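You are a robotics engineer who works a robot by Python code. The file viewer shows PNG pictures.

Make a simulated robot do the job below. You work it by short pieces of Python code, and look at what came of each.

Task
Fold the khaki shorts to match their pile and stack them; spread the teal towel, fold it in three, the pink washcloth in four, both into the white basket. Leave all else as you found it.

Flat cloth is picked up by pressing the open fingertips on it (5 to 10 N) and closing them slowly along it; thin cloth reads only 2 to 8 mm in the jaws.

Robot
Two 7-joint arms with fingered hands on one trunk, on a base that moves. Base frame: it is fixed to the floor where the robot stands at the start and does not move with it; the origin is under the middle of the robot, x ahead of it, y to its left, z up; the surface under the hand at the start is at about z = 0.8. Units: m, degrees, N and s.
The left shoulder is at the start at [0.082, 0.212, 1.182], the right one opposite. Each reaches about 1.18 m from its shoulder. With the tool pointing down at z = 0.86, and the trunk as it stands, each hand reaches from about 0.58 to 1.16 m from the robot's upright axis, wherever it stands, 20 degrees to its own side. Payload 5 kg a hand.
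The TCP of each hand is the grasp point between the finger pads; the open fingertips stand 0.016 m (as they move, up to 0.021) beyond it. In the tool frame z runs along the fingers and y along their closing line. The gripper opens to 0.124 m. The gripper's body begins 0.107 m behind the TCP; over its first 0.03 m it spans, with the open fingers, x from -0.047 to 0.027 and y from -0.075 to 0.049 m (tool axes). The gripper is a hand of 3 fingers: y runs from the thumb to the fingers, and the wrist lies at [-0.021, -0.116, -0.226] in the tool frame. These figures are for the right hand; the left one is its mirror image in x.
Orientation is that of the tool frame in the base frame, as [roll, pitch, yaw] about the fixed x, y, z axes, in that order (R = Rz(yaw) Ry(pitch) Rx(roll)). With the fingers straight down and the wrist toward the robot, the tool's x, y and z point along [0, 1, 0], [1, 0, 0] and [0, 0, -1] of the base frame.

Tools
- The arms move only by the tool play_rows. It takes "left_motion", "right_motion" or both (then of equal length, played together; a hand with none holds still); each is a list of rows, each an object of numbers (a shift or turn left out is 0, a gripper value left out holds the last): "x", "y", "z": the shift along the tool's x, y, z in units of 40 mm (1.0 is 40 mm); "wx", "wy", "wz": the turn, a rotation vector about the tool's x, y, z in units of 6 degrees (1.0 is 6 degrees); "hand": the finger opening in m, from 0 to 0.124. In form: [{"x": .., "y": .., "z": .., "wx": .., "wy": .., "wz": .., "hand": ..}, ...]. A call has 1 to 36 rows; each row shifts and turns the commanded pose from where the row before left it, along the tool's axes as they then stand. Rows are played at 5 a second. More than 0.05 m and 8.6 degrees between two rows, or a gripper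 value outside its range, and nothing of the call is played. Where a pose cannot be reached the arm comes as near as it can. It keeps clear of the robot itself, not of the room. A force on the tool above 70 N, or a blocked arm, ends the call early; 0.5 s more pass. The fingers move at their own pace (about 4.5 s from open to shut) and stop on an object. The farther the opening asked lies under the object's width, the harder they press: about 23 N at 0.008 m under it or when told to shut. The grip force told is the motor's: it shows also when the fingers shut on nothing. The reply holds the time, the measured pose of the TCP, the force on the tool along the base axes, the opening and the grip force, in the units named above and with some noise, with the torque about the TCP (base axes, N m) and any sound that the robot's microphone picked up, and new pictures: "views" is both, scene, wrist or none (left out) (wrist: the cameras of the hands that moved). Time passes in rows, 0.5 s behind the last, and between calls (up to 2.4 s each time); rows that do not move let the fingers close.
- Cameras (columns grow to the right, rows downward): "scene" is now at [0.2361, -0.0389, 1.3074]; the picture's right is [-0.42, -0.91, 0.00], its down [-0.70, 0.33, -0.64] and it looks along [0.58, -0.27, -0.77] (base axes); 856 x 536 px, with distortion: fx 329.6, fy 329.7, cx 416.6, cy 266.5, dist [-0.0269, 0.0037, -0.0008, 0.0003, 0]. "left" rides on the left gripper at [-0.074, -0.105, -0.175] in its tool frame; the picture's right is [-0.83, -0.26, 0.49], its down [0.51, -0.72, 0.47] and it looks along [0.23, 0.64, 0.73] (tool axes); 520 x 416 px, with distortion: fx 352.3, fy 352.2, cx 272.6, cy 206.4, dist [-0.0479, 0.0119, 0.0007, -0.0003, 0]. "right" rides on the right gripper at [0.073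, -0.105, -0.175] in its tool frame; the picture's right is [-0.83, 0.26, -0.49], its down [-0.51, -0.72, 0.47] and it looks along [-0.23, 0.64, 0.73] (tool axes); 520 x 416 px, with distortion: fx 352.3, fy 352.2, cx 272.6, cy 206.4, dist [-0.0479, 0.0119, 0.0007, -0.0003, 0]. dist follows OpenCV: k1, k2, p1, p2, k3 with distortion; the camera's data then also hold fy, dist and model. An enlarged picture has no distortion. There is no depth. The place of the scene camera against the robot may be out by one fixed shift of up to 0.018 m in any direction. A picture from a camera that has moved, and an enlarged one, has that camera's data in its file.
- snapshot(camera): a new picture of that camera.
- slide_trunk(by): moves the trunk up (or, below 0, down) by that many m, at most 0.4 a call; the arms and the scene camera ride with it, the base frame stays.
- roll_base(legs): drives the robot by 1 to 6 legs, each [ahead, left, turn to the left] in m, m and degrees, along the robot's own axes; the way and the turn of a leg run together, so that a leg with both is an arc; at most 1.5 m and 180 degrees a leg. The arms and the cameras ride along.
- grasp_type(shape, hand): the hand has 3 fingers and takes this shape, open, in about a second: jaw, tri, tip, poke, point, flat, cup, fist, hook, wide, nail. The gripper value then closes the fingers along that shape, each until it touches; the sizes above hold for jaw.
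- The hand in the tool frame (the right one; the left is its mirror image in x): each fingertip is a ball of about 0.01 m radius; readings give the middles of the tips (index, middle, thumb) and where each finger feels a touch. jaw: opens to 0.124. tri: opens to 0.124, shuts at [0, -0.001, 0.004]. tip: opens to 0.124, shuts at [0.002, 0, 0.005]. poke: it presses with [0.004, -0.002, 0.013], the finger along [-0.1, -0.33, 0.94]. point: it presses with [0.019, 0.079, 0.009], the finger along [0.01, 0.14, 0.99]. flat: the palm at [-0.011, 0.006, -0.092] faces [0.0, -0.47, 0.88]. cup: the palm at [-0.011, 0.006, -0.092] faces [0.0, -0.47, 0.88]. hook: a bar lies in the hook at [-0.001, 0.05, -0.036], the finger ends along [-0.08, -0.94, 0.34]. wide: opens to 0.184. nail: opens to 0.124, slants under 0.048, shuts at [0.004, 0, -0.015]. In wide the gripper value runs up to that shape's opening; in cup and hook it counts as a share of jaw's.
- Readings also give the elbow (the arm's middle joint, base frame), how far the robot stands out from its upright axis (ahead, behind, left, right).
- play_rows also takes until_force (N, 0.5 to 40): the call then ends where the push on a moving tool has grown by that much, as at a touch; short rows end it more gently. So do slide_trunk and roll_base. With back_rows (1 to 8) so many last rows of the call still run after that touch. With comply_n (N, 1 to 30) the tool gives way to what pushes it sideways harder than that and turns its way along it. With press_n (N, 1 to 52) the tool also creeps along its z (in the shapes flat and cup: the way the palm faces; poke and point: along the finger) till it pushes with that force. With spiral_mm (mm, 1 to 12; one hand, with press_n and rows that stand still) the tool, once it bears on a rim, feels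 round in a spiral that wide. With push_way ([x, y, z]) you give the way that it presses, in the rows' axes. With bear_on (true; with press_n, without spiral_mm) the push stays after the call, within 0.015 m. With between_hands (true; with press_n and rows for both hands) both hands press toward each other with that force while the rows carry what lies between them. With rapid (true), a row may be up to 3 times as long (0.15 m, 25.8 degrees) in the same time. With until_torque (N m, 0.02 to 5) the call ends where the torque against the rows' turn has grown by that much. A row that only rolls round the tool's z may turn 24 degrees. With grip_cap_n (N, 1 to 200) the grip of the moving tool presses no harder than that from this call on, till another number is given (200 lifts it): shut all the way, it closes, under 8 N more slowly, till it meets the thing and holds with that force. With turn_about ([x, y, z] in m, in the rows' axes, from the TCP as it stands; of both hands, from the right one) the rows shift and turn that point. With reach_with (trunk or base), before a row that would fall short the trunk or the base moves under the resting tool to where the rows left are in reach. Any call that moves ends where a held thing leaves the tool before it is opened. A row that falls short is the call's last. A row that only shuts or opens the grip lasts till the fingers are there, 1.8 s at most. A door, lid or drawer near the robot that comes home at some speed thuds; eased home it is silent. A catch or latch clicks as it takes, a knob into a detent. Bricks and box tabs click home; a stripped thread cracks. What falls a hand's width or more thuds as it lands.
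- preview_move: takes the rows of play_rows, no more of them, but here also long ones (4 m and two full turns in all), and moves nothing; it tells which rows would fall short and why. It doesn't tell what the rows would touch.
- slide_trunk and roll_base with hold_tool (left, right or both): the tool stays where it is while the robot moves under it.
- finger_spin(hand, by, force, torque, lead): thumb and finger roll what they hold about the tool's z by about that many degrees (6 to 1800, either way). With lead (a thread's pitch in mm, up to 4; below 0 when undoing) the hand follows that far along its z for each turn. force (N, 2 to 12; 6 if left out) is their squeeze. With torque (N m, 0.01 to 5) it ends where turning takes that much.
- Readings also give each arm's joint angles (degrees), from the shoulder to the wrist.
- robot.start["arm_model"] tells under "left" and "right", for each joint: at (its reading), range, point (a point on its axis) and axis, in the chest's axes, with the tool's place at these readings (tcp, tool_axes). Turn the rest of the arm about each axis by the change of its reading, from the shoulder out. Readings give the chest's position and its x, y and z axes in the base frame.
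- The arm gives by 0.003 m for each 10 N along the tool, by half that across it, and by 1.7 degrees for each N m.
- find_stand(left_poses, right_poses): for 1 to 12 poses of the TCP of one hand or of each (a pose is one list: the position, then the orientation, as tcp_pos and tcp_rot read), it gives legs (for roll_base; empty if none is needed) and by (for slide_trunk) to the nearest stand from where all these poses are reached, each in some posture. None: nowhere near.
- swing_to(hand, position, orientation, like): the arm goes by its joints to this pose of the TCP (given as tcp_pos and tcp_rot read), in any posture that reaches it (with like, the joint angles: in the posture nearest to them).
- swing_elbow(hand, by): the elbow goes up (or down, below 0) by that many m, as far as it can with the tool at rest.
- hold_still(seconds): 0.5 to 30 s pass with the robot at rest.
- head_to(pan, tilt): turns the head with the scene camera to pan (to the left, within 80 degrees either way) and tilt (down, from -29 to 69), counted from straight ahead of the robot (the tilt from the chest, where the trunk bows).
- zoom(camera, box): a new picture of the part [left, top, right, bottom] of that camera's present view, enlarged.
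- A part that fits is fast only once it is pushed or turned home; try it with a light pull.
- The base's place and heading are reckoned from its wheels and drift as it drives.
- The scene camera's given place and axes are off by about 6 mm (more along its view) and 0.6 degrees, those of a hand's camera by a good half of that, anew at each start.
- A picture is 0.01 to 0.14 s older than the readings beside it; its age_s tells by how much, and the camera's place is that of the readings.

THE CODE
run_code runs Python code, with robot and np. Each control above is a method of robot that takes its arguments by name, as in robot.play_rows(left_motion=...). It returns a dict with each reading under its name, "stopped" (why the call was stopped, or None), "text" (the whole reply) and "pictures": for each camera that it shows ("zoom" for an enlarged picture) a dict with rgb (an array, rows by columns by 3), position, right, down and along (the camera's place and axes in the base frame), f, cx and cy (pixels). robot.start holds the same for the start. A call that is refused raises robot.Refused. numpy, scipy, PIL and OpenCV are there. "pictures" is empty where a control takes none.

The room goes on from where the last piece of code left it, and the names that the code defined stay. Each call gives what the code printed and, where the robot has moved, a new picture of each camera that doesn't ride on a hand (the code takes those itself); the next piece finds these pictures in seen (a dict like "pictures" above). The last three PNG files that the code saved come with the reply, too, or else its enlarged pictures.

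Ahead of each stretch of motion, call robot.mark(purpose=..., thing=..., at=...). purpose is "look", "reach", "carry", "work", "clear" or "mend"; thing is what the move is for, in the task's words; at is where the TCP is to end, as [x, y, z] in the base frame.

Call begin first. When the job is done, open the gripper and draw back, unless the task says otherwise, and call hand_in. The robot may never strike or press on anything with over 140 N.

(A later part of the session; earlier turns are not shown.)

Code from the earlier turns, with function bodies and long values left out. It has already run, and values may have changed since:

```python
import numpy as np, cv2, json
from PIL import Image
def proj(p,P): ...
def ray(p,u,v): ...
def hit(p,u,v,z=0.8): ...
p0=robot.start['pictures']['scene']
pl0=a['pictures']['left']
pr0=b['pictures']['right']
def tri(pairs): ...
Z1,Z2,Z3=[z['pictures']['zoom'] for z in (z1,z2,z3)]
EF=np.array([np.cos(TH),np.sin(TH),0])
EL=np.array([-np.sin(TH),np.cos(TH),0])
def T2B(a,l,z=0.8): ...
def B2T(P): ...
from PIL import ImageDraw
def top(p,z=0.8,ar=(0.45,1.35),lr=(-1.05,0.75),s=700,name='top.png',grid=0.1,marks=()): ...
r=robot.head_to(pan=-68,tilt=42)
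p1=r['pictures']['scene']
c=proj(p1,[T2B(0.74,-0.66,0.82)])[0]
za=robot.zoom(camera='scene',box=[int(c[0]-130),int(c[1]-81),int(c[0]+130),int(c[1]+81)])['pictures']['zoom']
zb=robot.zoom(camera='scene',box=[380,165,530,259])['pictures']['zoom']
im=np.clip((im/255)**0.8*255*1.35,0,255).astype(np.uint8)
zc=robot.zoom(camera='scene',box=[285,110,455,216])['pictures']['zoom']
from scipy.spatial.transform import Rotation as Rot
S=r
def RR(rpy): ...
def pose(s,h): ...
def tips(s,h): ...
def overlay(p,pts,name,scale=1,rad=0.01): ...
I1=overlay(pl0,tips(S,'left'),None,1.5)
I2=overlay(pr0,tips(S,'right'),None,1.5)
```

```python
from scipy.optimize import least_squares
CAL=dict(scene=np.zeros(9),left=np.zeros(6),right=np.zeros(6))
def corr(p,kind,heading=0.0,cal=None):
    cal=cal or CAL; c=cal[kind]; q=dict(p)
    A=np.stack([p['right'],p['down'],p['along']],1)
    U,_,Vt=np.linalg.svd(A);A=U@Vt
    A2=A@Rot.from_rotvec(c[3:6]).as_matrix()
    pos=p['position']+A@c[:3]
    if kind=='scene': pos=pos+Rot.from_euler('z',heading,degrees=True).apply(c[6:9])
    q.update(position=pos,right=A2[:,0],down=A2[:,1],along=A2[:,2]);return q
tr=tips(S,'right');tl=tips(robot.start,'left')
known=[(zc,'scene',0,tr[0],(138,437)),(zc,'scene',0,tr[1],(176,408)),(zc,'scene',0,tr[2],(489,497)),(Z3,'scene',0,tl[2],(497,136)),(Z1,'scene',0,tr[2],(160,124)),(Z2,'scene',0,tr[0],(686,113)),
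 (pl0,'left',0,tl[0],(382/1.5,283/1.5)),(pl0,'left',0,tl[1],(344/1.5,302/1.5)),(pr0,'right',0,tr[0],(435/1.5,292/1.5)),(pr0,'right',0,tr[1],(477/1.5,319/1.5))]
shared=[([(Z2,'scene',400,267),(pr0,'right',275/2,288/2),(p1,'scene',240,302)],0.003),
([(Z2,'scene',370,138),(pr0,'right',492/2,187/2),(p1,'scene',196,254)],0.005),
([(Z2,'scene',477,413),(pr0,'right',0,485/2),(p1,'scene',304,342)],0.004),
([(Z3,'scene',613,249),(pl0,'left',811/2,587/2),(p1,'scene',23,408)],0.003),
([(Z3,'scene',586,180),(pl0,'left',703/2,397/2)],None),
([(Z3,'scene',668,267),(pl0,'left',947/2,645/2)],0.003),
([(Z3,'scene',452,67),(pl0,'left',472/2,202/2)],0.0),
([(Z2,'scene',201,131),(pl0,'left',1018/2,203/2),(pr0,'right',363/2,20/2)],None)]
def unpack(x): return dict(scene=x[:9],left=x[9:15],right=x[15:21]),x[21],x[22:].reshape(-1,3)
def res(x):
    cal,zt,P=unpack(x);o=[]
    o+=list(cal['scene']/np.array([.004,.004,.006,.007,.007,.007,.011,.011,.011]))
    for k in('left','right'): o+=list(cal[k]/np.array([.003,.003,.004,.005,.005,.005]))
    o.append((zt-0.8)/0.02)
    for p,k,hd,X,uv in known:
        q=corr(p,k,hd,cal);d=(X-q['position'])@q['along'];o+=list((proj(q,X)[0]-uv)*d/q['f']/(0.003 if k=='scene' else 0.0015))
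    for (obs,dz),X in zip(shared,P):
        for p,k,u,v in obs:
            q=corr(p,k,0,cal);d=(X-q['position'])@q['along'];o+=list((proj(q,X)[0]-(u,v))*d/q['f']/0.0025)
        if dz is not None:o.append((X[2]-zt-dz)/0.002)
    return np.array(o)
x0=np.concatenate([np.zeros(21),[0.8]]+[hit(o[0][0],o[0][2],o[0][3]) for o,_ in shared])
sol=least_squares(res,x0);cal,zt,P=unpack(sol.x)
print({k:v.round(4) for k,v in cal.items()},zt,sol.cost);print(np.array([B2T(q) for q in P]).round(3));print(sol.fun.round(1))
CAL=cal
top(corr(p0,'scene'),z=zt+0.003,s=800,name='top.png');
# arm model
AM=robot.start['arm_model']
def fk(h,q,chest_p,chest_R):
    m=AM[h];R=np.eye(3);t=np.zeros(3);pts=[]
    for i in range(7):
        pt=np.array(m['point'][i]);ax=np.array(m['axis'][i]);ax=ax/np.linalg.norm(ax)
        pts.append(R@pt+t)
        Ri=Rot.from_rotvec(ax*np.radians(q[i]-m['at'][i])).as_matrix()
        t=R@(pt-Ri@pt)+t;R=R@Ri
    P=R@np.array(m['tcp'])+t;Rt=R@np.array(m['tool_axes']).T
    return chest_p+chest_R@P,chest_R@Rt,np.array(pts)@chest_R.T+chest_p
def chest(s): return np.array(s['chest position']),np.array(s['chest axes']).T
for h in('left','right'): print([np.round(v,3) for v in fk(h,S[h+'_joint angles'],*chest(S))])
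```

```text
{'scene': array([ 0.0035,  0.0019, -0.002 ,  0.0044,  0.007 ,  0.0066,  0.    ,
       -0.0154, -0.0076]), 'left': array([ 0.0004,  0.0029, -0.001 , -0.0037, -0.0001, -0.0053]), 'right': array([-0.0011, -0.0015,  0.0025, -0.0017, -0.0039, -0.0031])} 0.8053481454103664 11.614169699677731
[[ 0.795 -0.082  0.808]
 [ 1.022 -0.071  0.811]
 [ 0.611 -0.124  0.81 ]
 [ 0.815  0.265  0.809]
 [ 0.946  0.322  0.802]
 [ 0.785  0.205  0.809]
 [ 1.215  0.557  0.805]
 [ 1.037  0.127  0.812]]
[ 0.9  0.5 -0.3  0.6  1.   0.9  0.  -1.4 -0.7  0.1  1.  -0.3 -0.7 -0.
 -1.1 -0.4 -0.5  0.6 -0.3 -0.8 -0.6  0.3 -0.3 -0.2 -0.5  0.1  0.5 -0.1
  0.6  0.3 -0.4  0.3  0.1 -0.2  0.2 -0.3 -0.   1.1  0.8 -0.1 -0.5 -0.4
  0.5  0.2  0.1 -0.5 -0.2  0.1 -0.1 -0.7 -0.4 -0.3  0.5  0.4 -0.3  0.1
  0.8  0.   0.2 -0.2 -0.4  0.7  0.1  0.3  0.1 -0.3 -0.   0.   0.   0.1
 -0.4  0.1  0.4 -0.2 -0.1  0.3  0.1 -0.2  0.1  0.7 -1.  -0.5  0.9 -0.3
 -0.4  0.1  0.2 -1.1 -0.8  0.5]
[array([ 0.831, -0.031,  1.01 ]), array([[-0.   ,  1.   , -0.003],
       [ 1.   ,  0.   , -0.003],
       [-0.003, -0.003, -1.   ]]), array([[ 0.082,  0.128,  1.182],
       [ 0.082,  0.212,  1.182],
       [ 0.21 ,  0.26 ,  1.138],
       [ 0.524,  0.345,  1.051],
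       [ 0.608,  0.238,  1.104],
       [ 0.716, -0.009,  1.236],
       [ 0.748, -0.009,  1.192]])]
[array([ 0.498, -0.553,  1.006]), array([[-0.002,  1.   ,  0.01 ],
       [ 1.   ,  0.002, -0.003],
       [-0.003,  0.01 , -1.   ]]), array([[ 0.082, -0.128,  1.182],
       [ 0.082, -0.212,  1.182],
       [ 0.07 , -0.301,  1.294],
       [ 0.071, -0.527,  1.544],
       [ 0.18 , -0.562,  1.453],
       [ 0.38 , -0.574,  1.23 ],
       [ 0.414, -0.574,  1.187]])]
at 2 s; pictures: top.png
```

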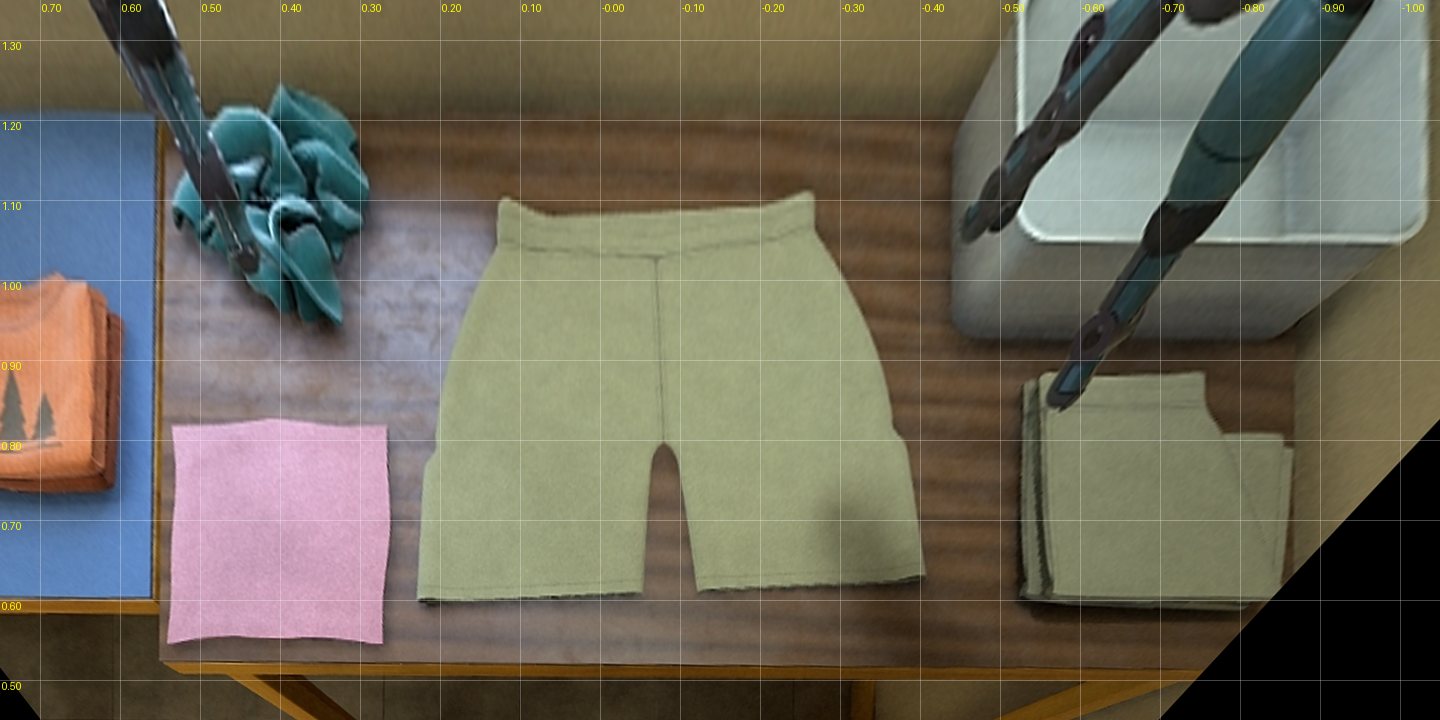

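```python
from scipy.spatial.transform import Slerp
ZT=0.805
RTB=np.stack([EF,EL,[0,0,1.]],1)
def Rt(psi=0,roll=0,pitch=0):
    # psi: direction thumb->fingers in table frame; roll>0: hand body leans to the right (-l); pitch>0: body leans away (+a)
    R0=np.array([[0,1,0],[1,0,0],[0,0,-1.]])
    return RTB@Rot.from_euler('y',pitch,degrees=True).as_matrix()@Rot.from_euler('x',roll,degrees=True).as_matrix()@Rot.from_euler('z',psi,degrees=True).as_matrix()@R0
def rpy(R): return Rot.from_matrix(R).as_euler('xyz',degrees=True)
def P6(P,R): return [float(v) for v in list(P)+list(rpy(R))]
def ik(h,P,R,cp,cR,q0,w=0.002):
    lo,hi=np.array(AM[h]['range']).T
    def f(q):
        p,r_,_=fk(h,q,cp,cR)
        return np.concatenate([(p-P)*10,Rot.from_matrix(r_.T@R).as_rotvec()*2,w*np.radians(q-q0)*10])
    s=least_squares(f,np.clip(q0,lo+1.1,hi-1.1),bounds=(lo+1,hi-1));p,r_,pts=fk(h,s.x,cp,cR)
    return s.x,np.linalg.norm(p-P),np.degrees(np.linalg.norm(Rot.from_matrix(r_.T@R).as_rotvec())),pts
def chest_at(a0,l0,hd=-24,dz=0):
    Rz=Rot.from_euler('z',hd,degrees=True).as_matrix()
    cR=np.array(robot.start['chest axes']).T
    return T2B(a0,l0,0)+Rz@np.array([0.066,-0.002,1.1923+dz]),Rz@cR
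def chk(h,poses,stand,q0=None):
    cp,cR=chest_at(*stand);q=np.array(q0 if q0 is not None else S[h+'_joint angles'])
    for P,R in poses:
        q,e,er,pts=ik(h,P,R,cp,cR,q);print(h,B2T(P).round(2),'err %.3f %.1f'%(e,er),q.round(0),'elb',B2T(pts[3]).round(2),'wr',B2T(pts[5]).round(2))
    return q
LP=[(T2B(1.06,0.10,0.82),Rt(-50)),(T2B(1.06,-0.07,0.99),Rt(-50,15)),(T2B(1.07,-0.24,0.83),Rt(-50,30))]
RP=[(T2B(0.63,0.195,0.82),Rt(70)),(T2B(0.645,-0.08,1.08),Rt(70,15)),(T2B(0.66,-0.37,0.83),Rt(70,30))]
for st in [(0.12,-0.12),(0.16,-0.12)]:
    print(st);chk('left',LP,st);chk('right',RP,st)
print(robot.find_stand(left_poses=[P6(*x) for x in LP],right_poses=[P6(*x) for x in RP]))
```

```text
(0.12, -0.12)
left [1.06 0.1  0.82] err 0.000 0.0 [ 88.  30. -40.  64.  70. -71. -34.] elb [0.58 0.31 0.97] wr [1.   0.2  1.05]
left [ 1.06 -0.07  0.99] err 0.000 0.0 [105.  17. -50.  66.  57. -87. -16.] elb [0.66 0.2  1.07] wr [ 1.   -0.03  1.23]
left [ 1.07 -0.24  0.83] err 0.000 0.0 [105.  -6. -64.  40.  43. -77. -14.] elb [0.66 0.01 1.06] wr [ 1.01 -0.26  1.08]
right [0.63 0.19 0.82] err 0.147 23.1 [-65. 146.  73. 126.  37. -23.  52.] elb [ 0.62 -0.57  1.13] wr [ 0.62 -0.14  1.02]
right [ 0.64 -0.08  1.08] err 0.000 0.0 [-49. 129.  92. 132.  93. -42.  17.] elb [ 0.53 -0.68  1.24] wr [ 0.63 -0.25  1.27]
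right [ 0.66 -0.37  0.83] err 0.000 0.0 [-65.  99.  68. 116. 158. -35. -88.] elb [ 0.31 -0.8   1.16] wr [ 0.64 -0.58  0.97]
(0.16, -0.12)
left [1.06 0.1  0.82] err 0.000 0.0 [ 85.  34. -41.  74.  71. -71. -29.] elb [0.59 0.34 0.96] wr [1.   0.2  1.05]
left [ 1.06 -0.07  0.99] err 0.000 0.0 [103.  20. -51.  76.  58. -89. -11.] elb [0.69 0.23 1.06] wr [ 1.   -0.03  1.23]
left [ 1.07 -0.24  0.83] err 0.000 0.0 [102.  -1. -66.  54.  43. -82.  -7.] elb [0.7  0.05 1.04] wr [ 1.01 -0.26  1.08]
right [0.63 0.19 0.82] err 0.148 23.4 [-65. 146.  73. 129.  34. -24.  55.] elb [ 0.66 -0.57  1.13] wr [ 0.63 -0.14  1.02]
right [ 0.64 -0.08  1.08] err 0.000 0.0 [-46. 128.  89. 138.  89. -41.  24.] elb [ 0.56 -0.69  1.26] wr [ 0.63 -0.25  1.27]
right [ 0.66 -0.37  0.83] err 0.000 0.0 [-65.  94.  67. 121. 156. -34. -88.] elb [ 0.31 -0.81  1.16] wr [ 0.64 -0.58  0.97]
{'stopped': None, 'text': 'legs: [[0.075, -0.3, 0.0], [0.0, 0.0, -30.0]]\nby: -0.2', 'legs': [[0.075, -0.3, 0.0], [0.0, 0.0, -30.0]], 'by': -0.2, 'pictures': {}}
at 2 s; pictures: scene
```

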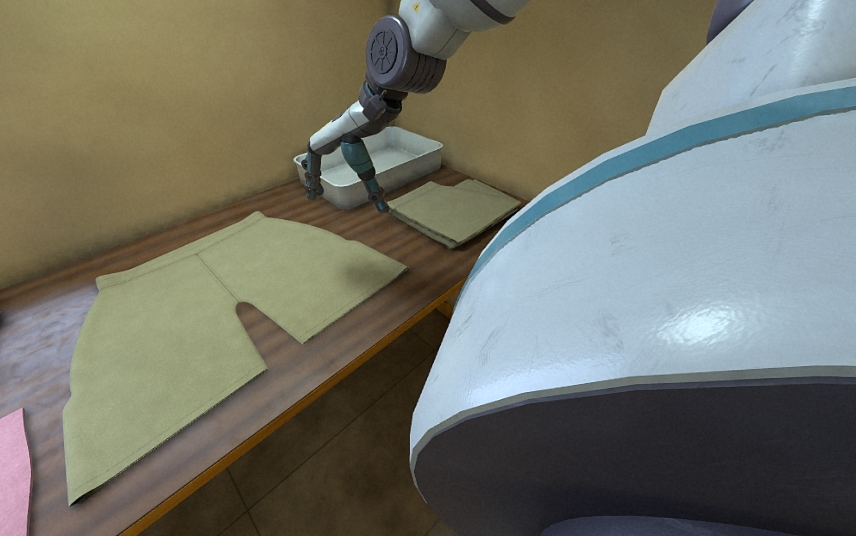

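```python
def rod(ax,t):
    K=np.array([[0,-ax[2],ax[1]],[ax[2],0,-ax[0]],[-ax[1],ax[0],0]]);return np.eye(3)+np.sin(t)*K+(1-np.cos(t))*K@K
MD={h:dict(pt=np.array(AM[h]['point']),ax=np.array(AM[h]['axis'])/np.linalg.norm(AM[h]['axis'],axis=1)[:,None],at=np.array(AM[h]['at']),rg=np.array(AM[h]['range']),tcp=np.array(AM[h]['tcp']),ta=np.array(AM[h]['tool_axes']).T) for h in AM}
def fkj(h,q,cp,cR):
    m=MD[h];R=cR.copy();t=cp.copy();pts=np.zeros((7,3));axs=np.zeros((7,3));d=np.radians(q-m['at'])
    for i in range(7):
        pts[i]=R@m['pt'][i]+t;axs[i]=R@m['ax'][i];R=R@rod(m['ax'][i],d[i]);t=pts[i]-R@m['pt'][i]
    P=R@m['tcp']+t
    return P,R@m['ta'],pts,np.vstack([np.cross(axs,P-pts).T,axs.T])
def rlog(R):
    v=np.array([R[2,1]-R[1,2],R[0,2]-R[2,0],R[1,0]-R[0,1]])/2;s=np.linalg.norm(v);c=(np.trace(R)-1)/2
    return v if s<1e-9 else v/s*np.arctan2(s,c)
def ik2(h,P,R,cp,cR,q0,it=40,ns=0.0):
    lo,hi=MD[h]['rg'].T;mid=(lo+hi)/2;half=(hi-lo)/2;q=np.array(q0,float)
    for k in range(it):
        p,r_,pts,J=fkj(h,q,cp,cR);e=np.concatenate([P-p,0.3*rlog(R@r_.T)]);J=J*np.array([1,1,1,.3,.3,.3])[:,None]
        if np.linalg.norm(e)<3e-4 and (ns==0 or k>=it-8): break
        x=(q-mid)/half;W=1/(1+30*np.abs(x)**12)
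        Jp=(W[:,None]*J.T)@np.linalg.inv((J*W)@J.T+2e-4*np.eye(6));dq=Jp@e
        if ns and k<it-8: dq+=(np.eye(7)-np.linalg.pinv(J)@J)@(-ns*x**5)
        dq=np.degrees(dq);dq*=min(1,15/max(1e-9,np.abs(dq).max()));q=np.clip(q+dq,lo+1,hi-1)
    p,r_,pts,_=fkj(h,q,cp,cR)
    return q,np.linalg.norm(p-P),np.degrees(np.linalg.norm(rlog(R@r_.T))),pts
QN=np.array([80,40,-45,90,45,-75,0.]);QN={'left':QN,'right':QN*np.array([1,1,-1,1,-1,1,-1])}
for sg in ([1,1,1,1,1,1,1],[1,1,-1,1,-1,1,-1],[1,1,1,1,1,-1,1],[1,1,-1,1,-1,-1,-1]):
    print(sg,fk('left',QN['left'],*chest(S))[0].round(3),fk('right',QN['left']*sg,*chest(S))[0].round(3))
```

```text
[1, 1, 1, 1, 1, 1, 1] [0.853 0.271 0.796] [ 0.853 -0.271  0.796]
[1, 1, -1, 1, -1, 1, -1] [0.853 0.271 0.796] [ 0.42  -1.026  1.203]
[1, 1, 1, 1, 1, -1, 1] [0.853 0.271 0.796] [ 0.766 -0.192  1.271]
[1, 1, -1, 1, -1, -1, -1] [0.853 0.271 0.796] [ 0.509 -0.668  1.524]
at 2 s; pictures: none, as the robot has not moved
```

```python
QN={h:np.array([80,40,-45,90,45,-75,0.]) for h in('left','right')}
def segd(a,b,c,d,n=12):
    t=np.linspace(0,1,n)[:,None];A=a+(b-a)*t;C=c+(d-c)*t
    return np.linalg.norm(A[:,None]-C[None],axis=2).min()
def follow(h,poses,cp,cR,q0,ns=0.3):
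    q=q0;out=[]
    for i,(P,R) in enumerate(poses):
        q,e,er,pts=ik2(h,P,R,cp,cR,q,it=60 if i==0 else 24,ns=ns)
        lo,hi=MD[h]['rg'].T;out.append(dict(q=q,e=e,er=er,pts=pts,P=P,m=np.minimum(q-lo,hi-q).min()))
    return out
def armgap(L,Rr):
    g=9
    for l,r_ in zip(L,Rr):
        sl=[(l['pts'][1],l['pts'][3],.07),(l['pts'][3],l['pts'][5],.06),(l['pts'][5],l['P'],.05)];sr=[(r_['pts'][1],r_['pts'][3],.07),(r_['pts'][3],r_['pts'][5],.06),(r_['pts'][5],r_['P'],.05)]
        g=min(g,min(segd(a,b,c,d)-r1-r2 for a,b,r1 in sl for c,d,r2 in sr))
    return g
def summ(o): 
    el=np.array([B2T(x['pts'][3]) for x in o])
    return 'e %.3f m %3.0f elb l[%.2f %.2f] z>%.2f'%(max(x['e'] for x in o),min(x['m'] for x in o),el[:,1].min(),el[:,1].max(),el[:,2].min())
def arc(p0_,p1_,psi0,psi1,roll0,roll1,hk=0.85,n=9,pitch=0):
    p0_=np.array(p0_);p1_=np.array(p1_);r_=np.linalg.norm(p1_-p0_)/2;o=[]
    for t in np.linspace(0,1,n):
        c=p0_+(p1_-p0_)*(1-np.cos(np.pi*t))/2
        o.append((T2B(c[0],c[1],0.82+hk*r_*np.sin(np.pi*t)),Rt(psi0+(psi1-psi0)*t,roll0+(roll1-roll0)*t,pitch)))
    return o
far=((1.06,0.10),(1.07,-0.24));near=((0.63,0.195),(0.66,-0.37))
for st in [(0.05,-0.1,-24),(0.12,-0.1,-24),(0.12,0.0,-24),(0.12,0.05,-40),(0.12,-0.25,0)]:
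  cp,cR=chest_at(*st)
  for nm,lp,rp in [('Lfar',far,near),('Rfar',near,far)]:
    for pl,pr in [(0,0),(-45,45),(-80,80)]:
        L=follow('left',arc(*lp,pl,pl,0,30),cp,cR,QN['left']);Rr=follow('right',arc(*rp,pr,pr,0,30),cp,cR,QN['right'])
        print(st,nm,pl,'L',summ(L),'| R',summ(Rr),'gap %.2f'%armgap(L,Rr))
```

```text
(0.05, -0.1, -24) Lfar 0 L e 0.027 m   1 elb l[-0.10 0.29] z>0.99 | R e 0.000 m   7 elb l[-0.78 -0.26] z>1.10 gap -0.03
(0.05, -0.1, -24) Lfar -45 L e 0.021 m   4 elb l[-0.08 0.27] z>1.02 | R e 0.000 m  14 elb l[-0.78 -0.34] z>0.99 gap 0.03
(0.05, -0.1, -24) Lfar -80 L e 0.054 m   7 elb l[-0.05 0.16] z>1.11 | R e 0.000 m  24 elb l[-0.73 -0.36] z>0.89 gap -0.02
(0.05, -0.1, -24) Rfar 0 L e 0.000 m   4 elb l[-0.05 0.56] z>1.04 | R e 0.000 m  10 elb l[-0.51 -0.17] z>0.99 gap -0.08
(0.05, -0.1, -24) Rfar -45 L e 0.000 m  12 elb l[0.04 0.57] z>1.06 | R e 0.003 m   6 elb l[-0.44 -0.15] z>1.00 gap -0.07
(0.05, -0.1, -24) Rfar -80 L e 0.000 m  21 elb l[0.06 0.55] z>1.03 | R e 0.043 m   1 elb l[-0.38 -0.14] z>1.08 gap -0.10
(0.12, -0.1, -24) Lfar 0 L e 0.000 m  13 elb l[-0.01 0.35] z>0.98 | R e 0.027 m   1 elb l[-0.79 -0.23] z>1.12 gap -0.01
(0.12, -0.1, -24) Lfar -45 L e 0.000 m  16 elb l[0.02 0.34] z>0.99 | R e 0.000 m   4 elb l[-0.79 -0.33] z>1.00 gap 0.07
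(0.12, -0.1, -24) Lfar -80 L e 0.014 m   5 elb l[-0.07 0.29] z>1.04 | R e 0.000 m  13 elb l[-0.76 -0.36] z>0.90 gap 0.06
(0.12, -0.1, -24) Rfar 0 L e 0.045 m   1 elb l[-0.07 0.58] z>1.08 | R e 0.000 m  21 elb l[-0.57 -0.26] z>0.99 gap -0.05
(0.12, -0.1, -24) Rfar -45 L e 0.000 m   3 elb l[0.03 0.59] z>1.09 | R e 0.000 m  24 elb l[-0.52 -0.29] z>0.93 gap -0.00
(0.12, -0.1, -24) Rfar -80 L e 0.000 m  12 elb l[0.06 0.57] z>1.07 | R e 0.000 m  13 elb l[-0.45 -0.20] z>1.00 gap -0.06
(0.12, 0.0, -24) Lfar 0 L e 0.100 m   1 elb l[-0.00 0.39] z>0.99 | R e 0.023 m   1 elb l[-0.69 -0.23] z>1.13 gap 0.03
(0.12, 0.0, -24) Lfar -45 L e 0.051 m   1 elb l[-0.00 0.40] z>0.99 | R e 0.000 m   4 elb l[-0.69 -0.34] z>0.98 gap 0.12
(0.12, 0.0, -24) Lfar -80 L e 0.084 m   1 elb l[-0.00 0.35] z>1.03 | R e 0.000 m  13 elb l[-0.68 -0.36] z>0.91 gap 0.10
(0.12, 0.0, -24) Rfar 0 L e 0.050 m   1 elb l[-0.00 0.63] z>1.02 | R e 0.000 m  32 elb l[-0.51 -0.25] z>0.99 gap -0.06
(0.12, 0.0, -24) Rfar -45 L e 0.000 m   2 elb l[0.04 0.65] z>1.02 | R e 0.000 m  34 elb l[-0.45 -0.27] z>0.94 gap -0.06
(0.12, 0.0, -24) Rfar -80 L e 0.000 m   9 elb l[0.06 0.64] z>1.02 | R e 0.003 m   7 elb l[-0.39 -0.21] z>1.04 gap -0.12
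(0.12, 0.05, -40) Lfar 0 L e 0.000 m  14 elb l[-0.00 0.44] z>0.99 | R e 0.000 m   6 elb l[-0.65 -0.26] z>1.09 gap 0.05
(0.12, 0.05, -40) Lfar -45 L e 0.000 m  20 elb l[0.05 0.45] z>0.99 | R e 0.000 m  12 elb l[-0.64 -0.34] z>0.94 gap 0.14
(0.12, 0.05, -40) Lfar -80 L e 0.016 m   7 elb l[-0.01 0.41] z>1.01 | R e 0.000 m  21 elb l[-0.61 -0.35] z>0.92 gap 0.14
(0.12, 0.05, -40) Rfar 0 L e 0.107 m   1 elb l[-0.06 0.66] z>1.07 | R e 0.000 m  15 elb l[-0.43 -0.20] z>0.99 gap -0.09
(0.12, 0.05, -40) Rfar -45 L e 0.068 m   1 elb l[0.03 0.68] z>1.10 | R e 0.002 m   7 elb l[-0.37 -0.21] z>1.04 gap -0.10
(0.12, 0.05, -40) Rfar -80 L e 0.000 m   3 elb l[0.06 0.68] z>1.08 | R e 0.045 m   1 elb l[-0.32 -0.10] z>1.06 gap -0.09
(0.12, -0.25, 0) Lfar 0 L e 0.101 m   1 elb l[-0.05 0.20] z>1.02 | R e 0.145 m   1 elb l[-0.88 -0.21] z>1.15 gap -0.10
(0.12, -0.25, 0) Lfar -45 L e 0.116 m   1 elb l[-0.05 0.14] z>1.09 | R e 0.078 m   1 elb l[-0.88 -0.31] z>1.01 gap -0.08
(0.12, -0.25, 0) Lfar -80 L e 0.194 m   1 elb l[-0.05 0.10] z>1.11 | R e 0.000 m   2 elb l[-0.88 -0.35] z>0.97 gap -0.06
(0.12, -0.25, 0) Rfar 0 L e 0.001 m   1 elb l[-0.04 0.43] z>0.99 | R e 0.000 m  34 elb l[-0.69 -0.30] z>1.01 gap 0.01
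(0.12, -0.25, 0) Rfar -45 L e 0.000 m  11 elb l[0.04 0.43] z>1.00 | R e 0.000 m  41 elb l[-0.66 -0.34] z>0.94 gap 0.06
(0.12, -0.25, 0) Rfar -80 L e 0.000 m  13 elb l[0.05 0.43] z>1.02 | R e 0.000 m  37 elb l[-0.58 -0.31] z>0.91 gap 0.06
at 2 s; pictures: none, as the robot has not moved
```

```python
far=((1.06,0.10),(1.07,-0.24));near=((0.63,0.195),(0.66,-0.37))
for st in [(0.14,0.05,-42),(0.17,0.05,-42),(0.14,0.0,-42),(0.17,0.10,-50),(0.17,0.0,-36),(0.17,0.05,-50)]:
  cp,cR=chest_at(*st)
  for pl,pr in [(-70,90),(-85,90)]:
        L=follow('left',arc(*far,pl,pl,0,40),cp,cR,QN['left']);Rr=follow('right',arc(*near,pr,pr,0,30),cp,cR,QN['right'])
        print(st,pl,'L',summ(L),'| R',summ(Rr),'gap %.2f'%armgap(L,Rr))
cp,cR=chest_at(0.15,0.05,-45)
L=follow('left',arc(*far,-75,-75,0,40),cp,cR,QN['left']);Rr=follow('right',arc(*near,90,90,0,30),cp,cR,QN['right'])
for l,r_ in zip(L,Rr): print(l['q'].round(0),B2T(l['pts'][3]).round(2),r_['q'].round(0),B2T(r_['pts'][3]).round(2))
```

```text
(0.14, 0.05, -42) -70 L e 0.006 m   7 elb l[-0.04 0.45] z>1.00 | R e 0.000 m  22 elb l[-0.60 -0.34] z>0.93 gap 0.15
(0.14, 0.05, -42) -85 L e 0.021 m   7 elb l[-0.03 0.43] z>1.01 | R e 0.000 m  22 elb l[-0.60 -0.34] z>0.93 gap 0.14
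(0.17, 0.05, -42) -70 L e 0.000 m  20 elb l[0.02 0.47] z>1.00 | R e 0.000 m  18 elb l[-0.61 -0.35] z>0.93 gap 0.15
(0.17, 0.05, -42) -85 L e 0.006 m   7 elb l[-0.04 0.45] z>1.01 | R e 0.000 m  18 elb l[-0.61 -0.35] z>0.93 gap 0.15
(0.14, 0.0, -42) -70 L e 0.000 m  24 elb l[0.00 0.42] z>1.00 | R e 0.000 m  23 elb l[-0.64 -0.35] z>0.91 gap 0.13
(0.14, 0.0, -42) -85 L e 0.005 m   7 elb l[-0.07 0.40] z>1.02 | R e 0.000 m  23 elb l[-0.64 -0.35] z>0.91 gap 0.12
(0.17, 0.1, -50) -70 L e 0.000 m  26 elb l[0.03 0.50] z>1.00 | R e 0.000 m  22 elb l[-0.56 -0.34] z>0.95 gap 0.17
(0.17, 0.1, -50) -85 L e 0.005 m   7 elb l[-0.03 0.48] z>1.01 | R e 0.000 m  22 elb l[-0.56 -0.34] z>0.95 gap 0.16
(0.17, 0.0, -36) -70 L e 0.000 m  18 elb l[0.01 0.44] z>1.00 | R e 0.000 m  15 elb l[-0.66 -0.35] z>0.92 gap 0.14
(0.17, 0.0, -36) -85 L e 0.004 m   7 elb l[-0.06 0.42] z>1.01 | R e 0.000 m  15 elb l[-0.66 -0.35] z>0.92 gap 0.13
(0.17, 0.05, -50) -70 L e 0.000 m  31 elb l[0.06 0.48] z>1.01 | R e 0.000 m  23 elb l[-0.60 -0.34] z>0.93 gap 0.15
(0.17, 0.05, -50) -85 L e 0.000 m  29 elb l[0.02 0.46] z>1.01 | R e 0.000 m  23 elb l[-0.60 -0.34] z>0.93 gap 0.14
[ 83.  51. -45.  78.  88. -69. -41.] [0.68 0.45 1.  ] [ 94.   6. -84. 111.  72. -66. -10.] [ 0.55 -0.34  0.97]
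[ 91.  51. -51.  80.  86. -73. -35.] [0.7  0.45 1.04] [101.   9. -79. 116.  80. -65.  -9.] [ 0.56 -0.38  1.02]
[101.  49. -59.  79.  85. -77. -30.] [0.73 0.42 1.08] [104.  16. -72. 120.  91. -66. -12.] [ 0.54 -0.43  1.06]
[109.  43. -67.  76.  84. -80. -25.] [0.75 0.37 1.12] [104.  26. -63. 121. 102. -68. -20.] [ 0.48 -0.5   1.06]
[115.  35. -74.  70.  82. -82. -22.] [0.77 0.3  1.15] [ 99.  37. -54. 120. 112. -73. -32.] [ 0.41 -0.56  1.05]
[117.  26. -78.  61.  81. -83. -21.] [0.78 0.22 1.16] [ 91.  45. -46. 115. 120. -79. -46.] [ 0.34 -0.59  1.02]
[117.  16. -81.  50.  78. -84. -23.] [0.78 0.14 1.15] [ 82.  50. -41. 107. 124. -84. -60.] [ 0.28 -0.6   1.  ]
[115.   6. -81.  36.  73. -83. -27.] [0.75 0.06 1.14] [ 75.  50. -39.  98. 125. -88. -72.] [ 0.25 -0.6   0.97]
[112.  -6. -78.  16.  67. -81. -35.] [ 0.71 -0.03  1.12] [ 68.  48. -38.  90. 124. -90. -83.] [ 0.24 -0.58  0.93]
at 2 s; pictures: none, as the robot has not moved
```

```python
def brief(s):
    o='t=%.1f stop=%s'%(s['time'],s['stopped'])
    for h in('left','right'):
        o+='\n %s T%s F%s w=%.4f gf=%.1f q=%s elbT%s'%(h[0],B2T(s[h+'_tcp_pos']).round(4),np.round(np.array(s[h+'_force'])@RTB,1),s[h+'_grip_width'],s[h+'_grip_force'],np.round(s[h+'_joint angles']).astype(int),B2T(s[h+'_elbow']).round(2))
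    b=s['robot x, y, heading'];o+='\n base T%s hd %.1f chest z %.3f'%(B2T([b[0],b[1],0])[:2].round(3),b[2],s['chest position'][2])
    known_=set(robot.start.keys())
    ex={k:v for k,v in s.items() if k not in known_}
    if ex:o+='\n extra '+str(ex)
    print(o)
def upd(s,show=True):
    global S
    S=s
    if show: brief(s)
    return s
def leg_to(a,l,hd):
    b=S['robot x, y, heading'];d=T2B(a,l,0)[:2]-np.array(b[:2]);th=hd-b[2]
    m=np.radians(b[2]+th/2);sc=np.sinc(np.radians(th/2)/np.pi)
    return [float((np.cos(m)*d[0]+np.sin(m)*d[1])/sc),float((-np.sin(m)*d[0]+np.cos(m)*d[1])/sc),float(th)]
def scene():
    return corr(robot.snapshot(camera='scene')['pictures']['scene'],'scene',S['robot x, y, heading'][2])
def zoomT(P,w=200,cam='scene',name=None,ref=None):
    raw=robot.snapshot(camera=cam)['pictures'][cam];hd=S['robot x, y, heading'][2]
    H,W=raw['rgb'].shape[:2];c=proj(corr(raw,cam,hd),P)[0];h_=w*H/W
    x0=int(np.clip(c[0]-w/2,0,W-w));y0=int(np.clip(c[1]-h_/2,0,H-h_))
    z=corr(robot.zoom(camera=cam,box=[x0,y0,int(x0+w),int(y0+h_)])['pictures']['zoom'],cam,hd)
    if name: Image.fromarray(z['rgb']).save(name)
    return z
robot.mark(purpose='reach',thing='khaki shorts',at=T2B(1.06,0.10,0.82).tolist())
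upd(robot.head_to(pan=12,tilt=52),False)
upd(robot.roll_base(legs=[leg_to(0.17,0.04,-48)]))
ps=scene();top(ps,z=ZT+0.003,s=800,name='top.png');
```

```text
t=6.2 stop=None
 l T[ 0.9135 -0.3379  1.0101] F[ 0.1  0.  -0.1] w=0.1236 gf=0.0 q=[102  20 -58  95  39 -98  56] elbT[0.79 0.13 1.05]
 r T[ 0.3932 -0.6727  1.0059] F[-0.3  0.1  0. ] w=0.1236 gf=0.0 q=[ 37 142 -42 128 -27   5 152] elbT[ 0.02 -0.47  1.54]
 base T[0.173 0.04 ] hd -48.6 chest z 1.192
at 6 s; pictures: scene, top.png
```

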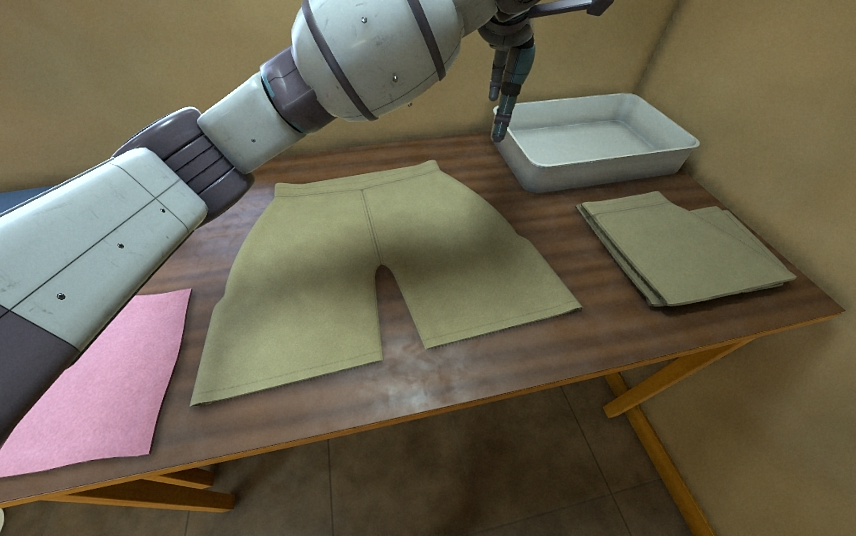

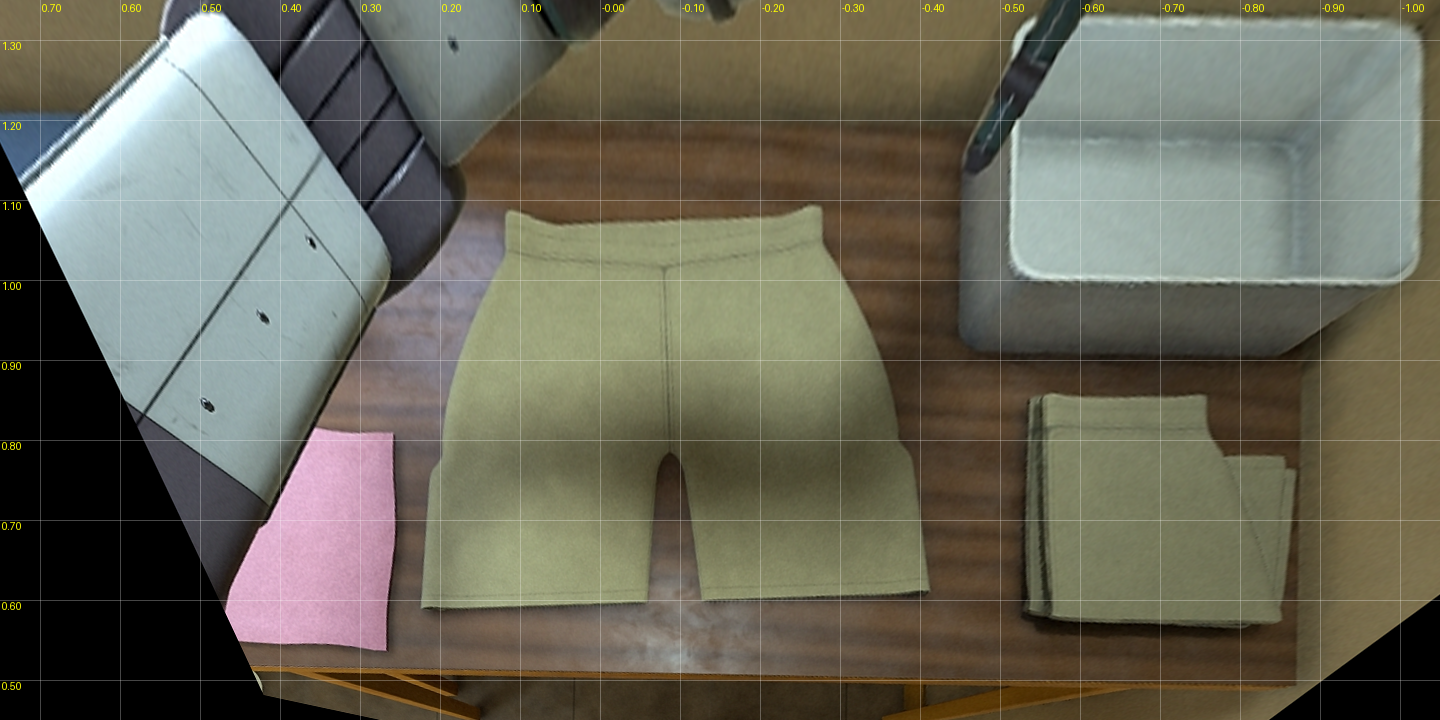

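```python
def rows_from(h,poses,start=None):
    P,R=start if start is not None else pose(S,h);rows=[]
    for x in poses:
        P2,R2=x[0],x[1];d=R.T@(np.array(P2)-P)/0.04;w=np.degrees(Rot.from_matrix(R.T@R2).as_rotvec())/6
        row=dict(x=float(d[0]),y=float(d[1]),z=float(d[2]),wx=float(w[0]),wy=float(w[1]),wz=float(w[2]))
        if len(x)>2 and x[2] is not None: row['hand']=float(x[2])
        rows.append(row);P,R=np.array(P2),R2
    return rows
from scipy.interpolate import PchipInterpolator
def ease(t,k=0.6): return (1-k)*t+k*(1-np.cos(np.pi*t))/2
def path(h,wps,n=None,step=0.035,rstep=6.0,hand=None,start=None,k=0.6):
    # wps: list of (P,R); smooth curve from the present pose
    P,R=start if start is not None else pose(S,h)
    Ps=np.array([P]+[w[0] for w in wps]);Rs=Rot.from_matrix([R]+[w[1] for w in wps])
    seg=np.maximum(np.linalg.norm(np.diff(Ps,axis=0),axis=1)/step,np.degrees((Rs[:-1].inv()*Rs[1:]).magnitude())/rstep)+1e-3
    s=np.concatenate([[0],np.cumsum(seg)])
    if n is None: n=max(1,int(np.ceil(s[-1]*1.15)))
    u=ease(np.arange(1,n+1)/n,k)*s[-1];u=np.minimum(u,s[-1])
    PP=PchipInterpolator(s,Ps)(u);RRs=Slerp(s,Rs)(u).as_matrix()
    return [(PP[i],RRs[i],hand) for i in range(n)]
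def both(wl,wr,hl=None,hr=None,n=None,**kw):
    n=n or max(len(path('left',wl,**kw)),len(path('right',wr,**kw)))
    return path('left',wl,n=n,hand=hl,**kw),path('right',wr,n=n,hand=hr,**kw)
def args(L=None,R=None):
    a={}
    if L: a['left_motion']=rows_from('left',L)
    if R: a['right_motion']=rows_from('right',R)
    return a
def prev(L=None,R=None):
    t=robot.preview_move(**args(L,R));print(t['text']);return t
def play(L=None,R=None,**kw): return upd(robot.play_rows(**args(L,R),**kw))
def wrist(h,name=None,sc=1.5):
    p=corr(robot.snapshot(camera=h)['pictures'][h],h)
    if name: Image.fromarray(p['rgb']).resize((int(520*sc),int(416*sc)),Image.LANCZOS).save(name)
    return p
def wrists(name='w.png',sc=1.5):
    a,b=wrist('left'),wrist('right')
    Image.fromarray(np.hstack([a['rgb'],b['rgb']])).resize((int(1040*sc),int(416*sc)),Image.LANCZOS).save(name);return a,b
L=path('left',[(T2B(1.02,-0.02,0.95),Rt(-70)),(T2B(1.05,0.09,0.87),Rt(-85))],hand=0.036)
print(len(L));t=prev(L)
cp,cR=chest(S)
qR=follow('right',[(T2B(0.62,0.195,0.89),Rt(88))],cp,cR,QN['right'])[0];print(qR['q'],qR['e'])
q0=np.array(S['right_joint angles'])
for t_ in np.linspace(0,1,9):
    p,_,pts,_=fkj('right',q0+(qR['q']-q0)*t_,cp,cR);print(B2T(p).round(2),B2T(pts[3]).round(2),B2T(pts[5]).round(2))
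```

```text
16
every row is in reach
left fingertips at the last pose, as now bent (base frame): [[0.965, -0.41, 0.866], [0.988, -0.419, 0.865], [1.02, -0.277, 0.868]]
[102.44322427   0.85078787 -84.78303174 115.47416929  75.28968776
 -65.19413347  -0.61053264] 1.727920650049655e-07
[ 0.39 -0.67  1.01] [ 0.02 -0.47  1.54] [ 0.28 -0.64  1.23]
[ 0.44 -0.68  0.95] [-0.05 -0.55  1.43] [ 0.27 -0.66  1.14]
[ 0.51 -0.65  0.89] [-0.06 -0.6   1.29] [ 0.31 -0.64  1.05]
[ 0.6  -0.58  0.82] [-0.01 -0.64  1.16] [ 0.39 -0.58  0.98]
[ 0.69 -0.45  0.79] [ 0.09 -0.64  1.05] [ 0.49 -0.5   0.95]
[ 0.75 -0.28  0.79] [ 0.22 -0.62  0.98] [ 0.59 -0.38  0.96]
[ 0.77 -0.1   0.82] [ 0.36 -0.56  0.96] [ 0.66 -0.23  1.  ]
[0.72 0.07 0.86] [ 0.49 -0.47  0.98] [ 0.68 -0.08  1.06]
[0.62 0.19 0.89] [ 0.58 -0.35  1.03] [0.64 0.08 1.12]
at 6 s; pictures: scene
```

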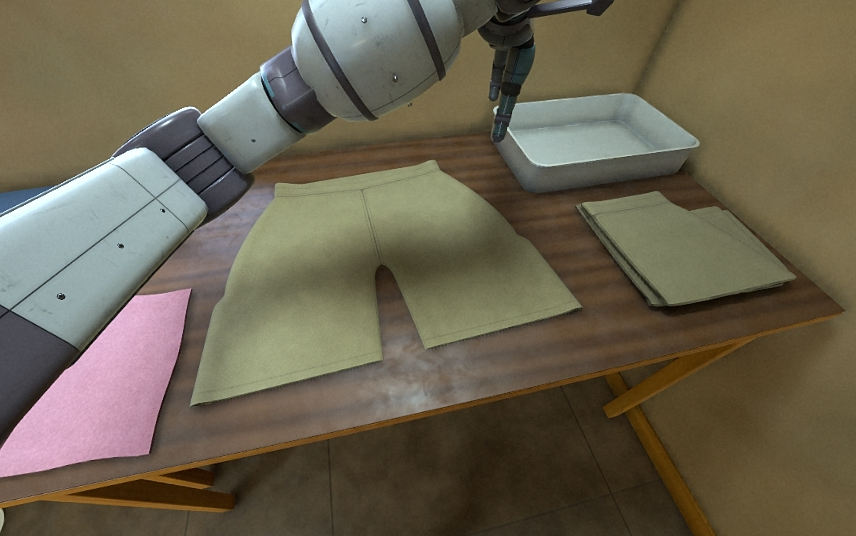

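```python
robot.mark(purpose='reach',thing='khaki shorts, left waist corner',at=T2B(1.05,0.09,0.82).tolist())
play(L)
cp,cR=chest(S)
tg=(T2B(0.61,0.08,1.0),Rt(80))
qR=follow('right',[tg],cp,cR,QN['right'])[0];print(qR['q'],qR['e'])
q0=np.array(S['right_joint angles']);zmin=9
for t_ in np.linspace(0,1,9):
    p,_,pts,_=fkj('right',q0+(qR['q']-q0)*t_,cp,cR);print(B2T(p).round(2),B2T(pts[3]).round(2),B2T(pts[5]).round(2));zmin=min(zmin,p[2])
print(S['left_fingertips'])
pl=wrist('left','l.png')
```

```text
t=9.8 stop=None
 l T[1.051  0.0895 0.8698] F[-0.1 -0.   0. ] w=0.0350 gf=0.0 q=[ 80  58 -40  84  95 -74 -47] elbT[0.7  0.46 1.02]
 r T[ 0.3935 -0.6731  1.0057] F[-0.1 -0.  -0.1] w=0.1236 gf=0.0 q=[ 37 142 -42 128 -27   5 152] elbT[ 0.02 -0.47  1.54]
 base T[0.173 0.04 ] hd -48.6 chest z 1.192
 extra {"left joints allow a turn about the tool's z of": [130.0, -200.0]}
[112.07596715  14.36561152 -76.15942011 126.57435178  85.56316415
 -67.71781474   6.66196269] 1.103218762110661e-07
[ 0.39 -0.67  1.01] [ 0.02 -0.47  1.54] [ 0.28 -0.64  1.23]
[ 0.45 -0.67  0.97] [-0.05 -0.54  1.44] [ 0.28 -0.65  1.16]
[ 0.52 -0.65  0.94] [-0.07 -0.59  1.32] [ 0.32 -0.63  1.09]
[ 0.6  -0.59  0.91] [-0.03 -0.63  1.2 ] [ 0.39 -0.58  1.05]
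[ 0.68 -0.48  0.9 ] [ 0.06 -0.65  1.1 ] [ 0.48 -0.51  1.04]
[ 0.74 -0.33  0.91] [ 0.18 -0.65  1.04] [ 0.56 -0.42  1.06]
[ 0.75 -0.17  0.94] [ 0.31 -0.62  1.03] [ 0.62 -0.3   1.11]
[ 0.7  -0.02  0.98] [ 0.44 -0.55  1.06] [ 0.64 -0.17  1.17]
[0.61 0.08 1.  ] [ 0.55 -0.46  1.12] [ 0.61 -0.04  1.23]
[[-0.0084, 0.0277, 0.0056], [0.015, 0.0267, 0.0048], [-0.0004, -0.0292, 0.0041]]
at 10 s; pictures: scene, l.png
```

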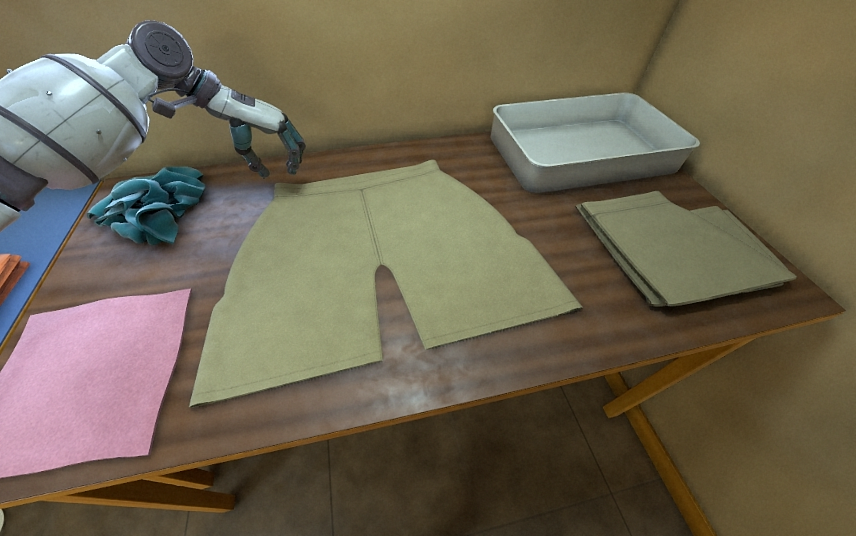

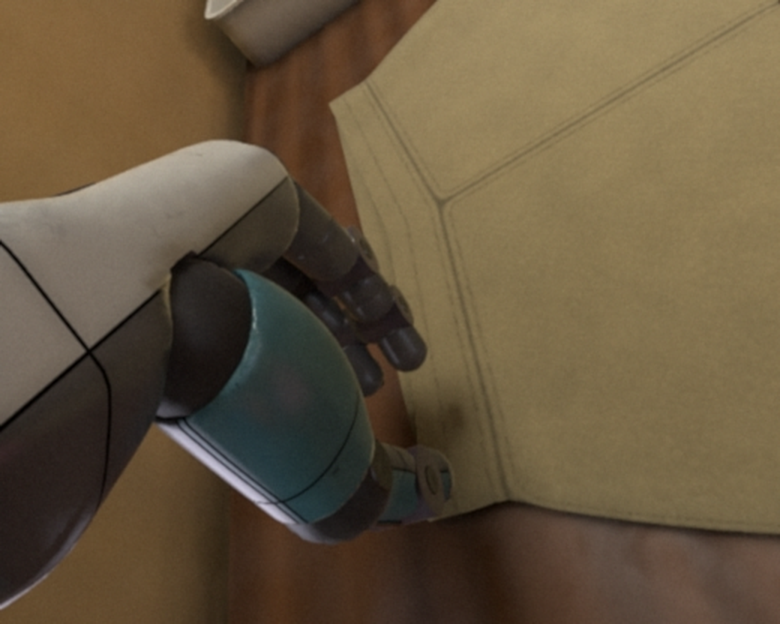

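```python
robot.mark(purpose='reach',thing='khaki shorts, left hem corner',at=T2B(0.62,0.195,0.82).tolist())
try:
    upd(robot.swing_to(hand='right',position=[float(v) for v in tg[0]],orientation=[float(v) for v in rpy(tg[1])],like=[float(v) for v in qR['q']]))
    R_=path('right',[(T2B(0.618,0.18,0.92),Rt(88)),(T2B(0.62,0.195,0.865),Rt(90))],hand=0.036,step=0.022)
    t=prev(R=R_)
    if 'every row' in t['text']: play(R=R_)
except robot.Refused as e: print(e)
pl,pr=wrists()
a=top(pl,z=ZT+0.005,ar=(0.95,1.15),lr=(-0.05,0.2),s=2500,name='t1.png',grid=0.02)
b=top(pr,z=ZT+0.005,ar=(0.53,0.73),lr=(0.05,0.3),s=2500,name='t2.png',grid=0.02)
```

```text
t=17.7 stop=None
 l T[1.0509 0.0894 0.8702] F[ 0.1 -0.2 -0.2] w=0.0350 gf=0.1 q=[ 80  58 -40  84  95 -74 -47] elbT[0.7  0.46 1.02]
 r T[0.6105 0.08   0.9995] F[ 0.1  0.1 -0.2] w=0.1238 gf=0.0 q=[111  14 -75 126  85 -69   6] elbT[ 0.55 -0.46  1.11]
 base T[0.173 0.04 ] hd -48.6 chest z 1.192
every row is in reach
right fingertips at the last pose, as now bent (base frame): [[0.666, -0.005, 0.862], [0.689, -0.014, 0.861], [0.616, -0.139, 0.864]]
t=20.2 stop=None
 l T[1.0509 0.0891 0.8703] F[ 0.3  0.  -0.1] w=0.0350 gf=0.2 q=[ 80  58 -40  84  95 -74 -47] elbT[0.7  0.46 1.03]
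 r T[0.6196 0.1953 0.866 ] F[ 0.3  0.3 -0.2] w=0.0353 gf=0.1 q=[102   1 -88 114  76 -62  -3] elbT[ 0.58 -0.36  1.03]
 base T[0.173 0.04 ] hd -48.6 chest z 1.193
 extra {"right joints allow a turn about the tool's z of": [90.0, -120.0]}
at 20 s; pictures: scene, w.png, t1.png, t2.png
```

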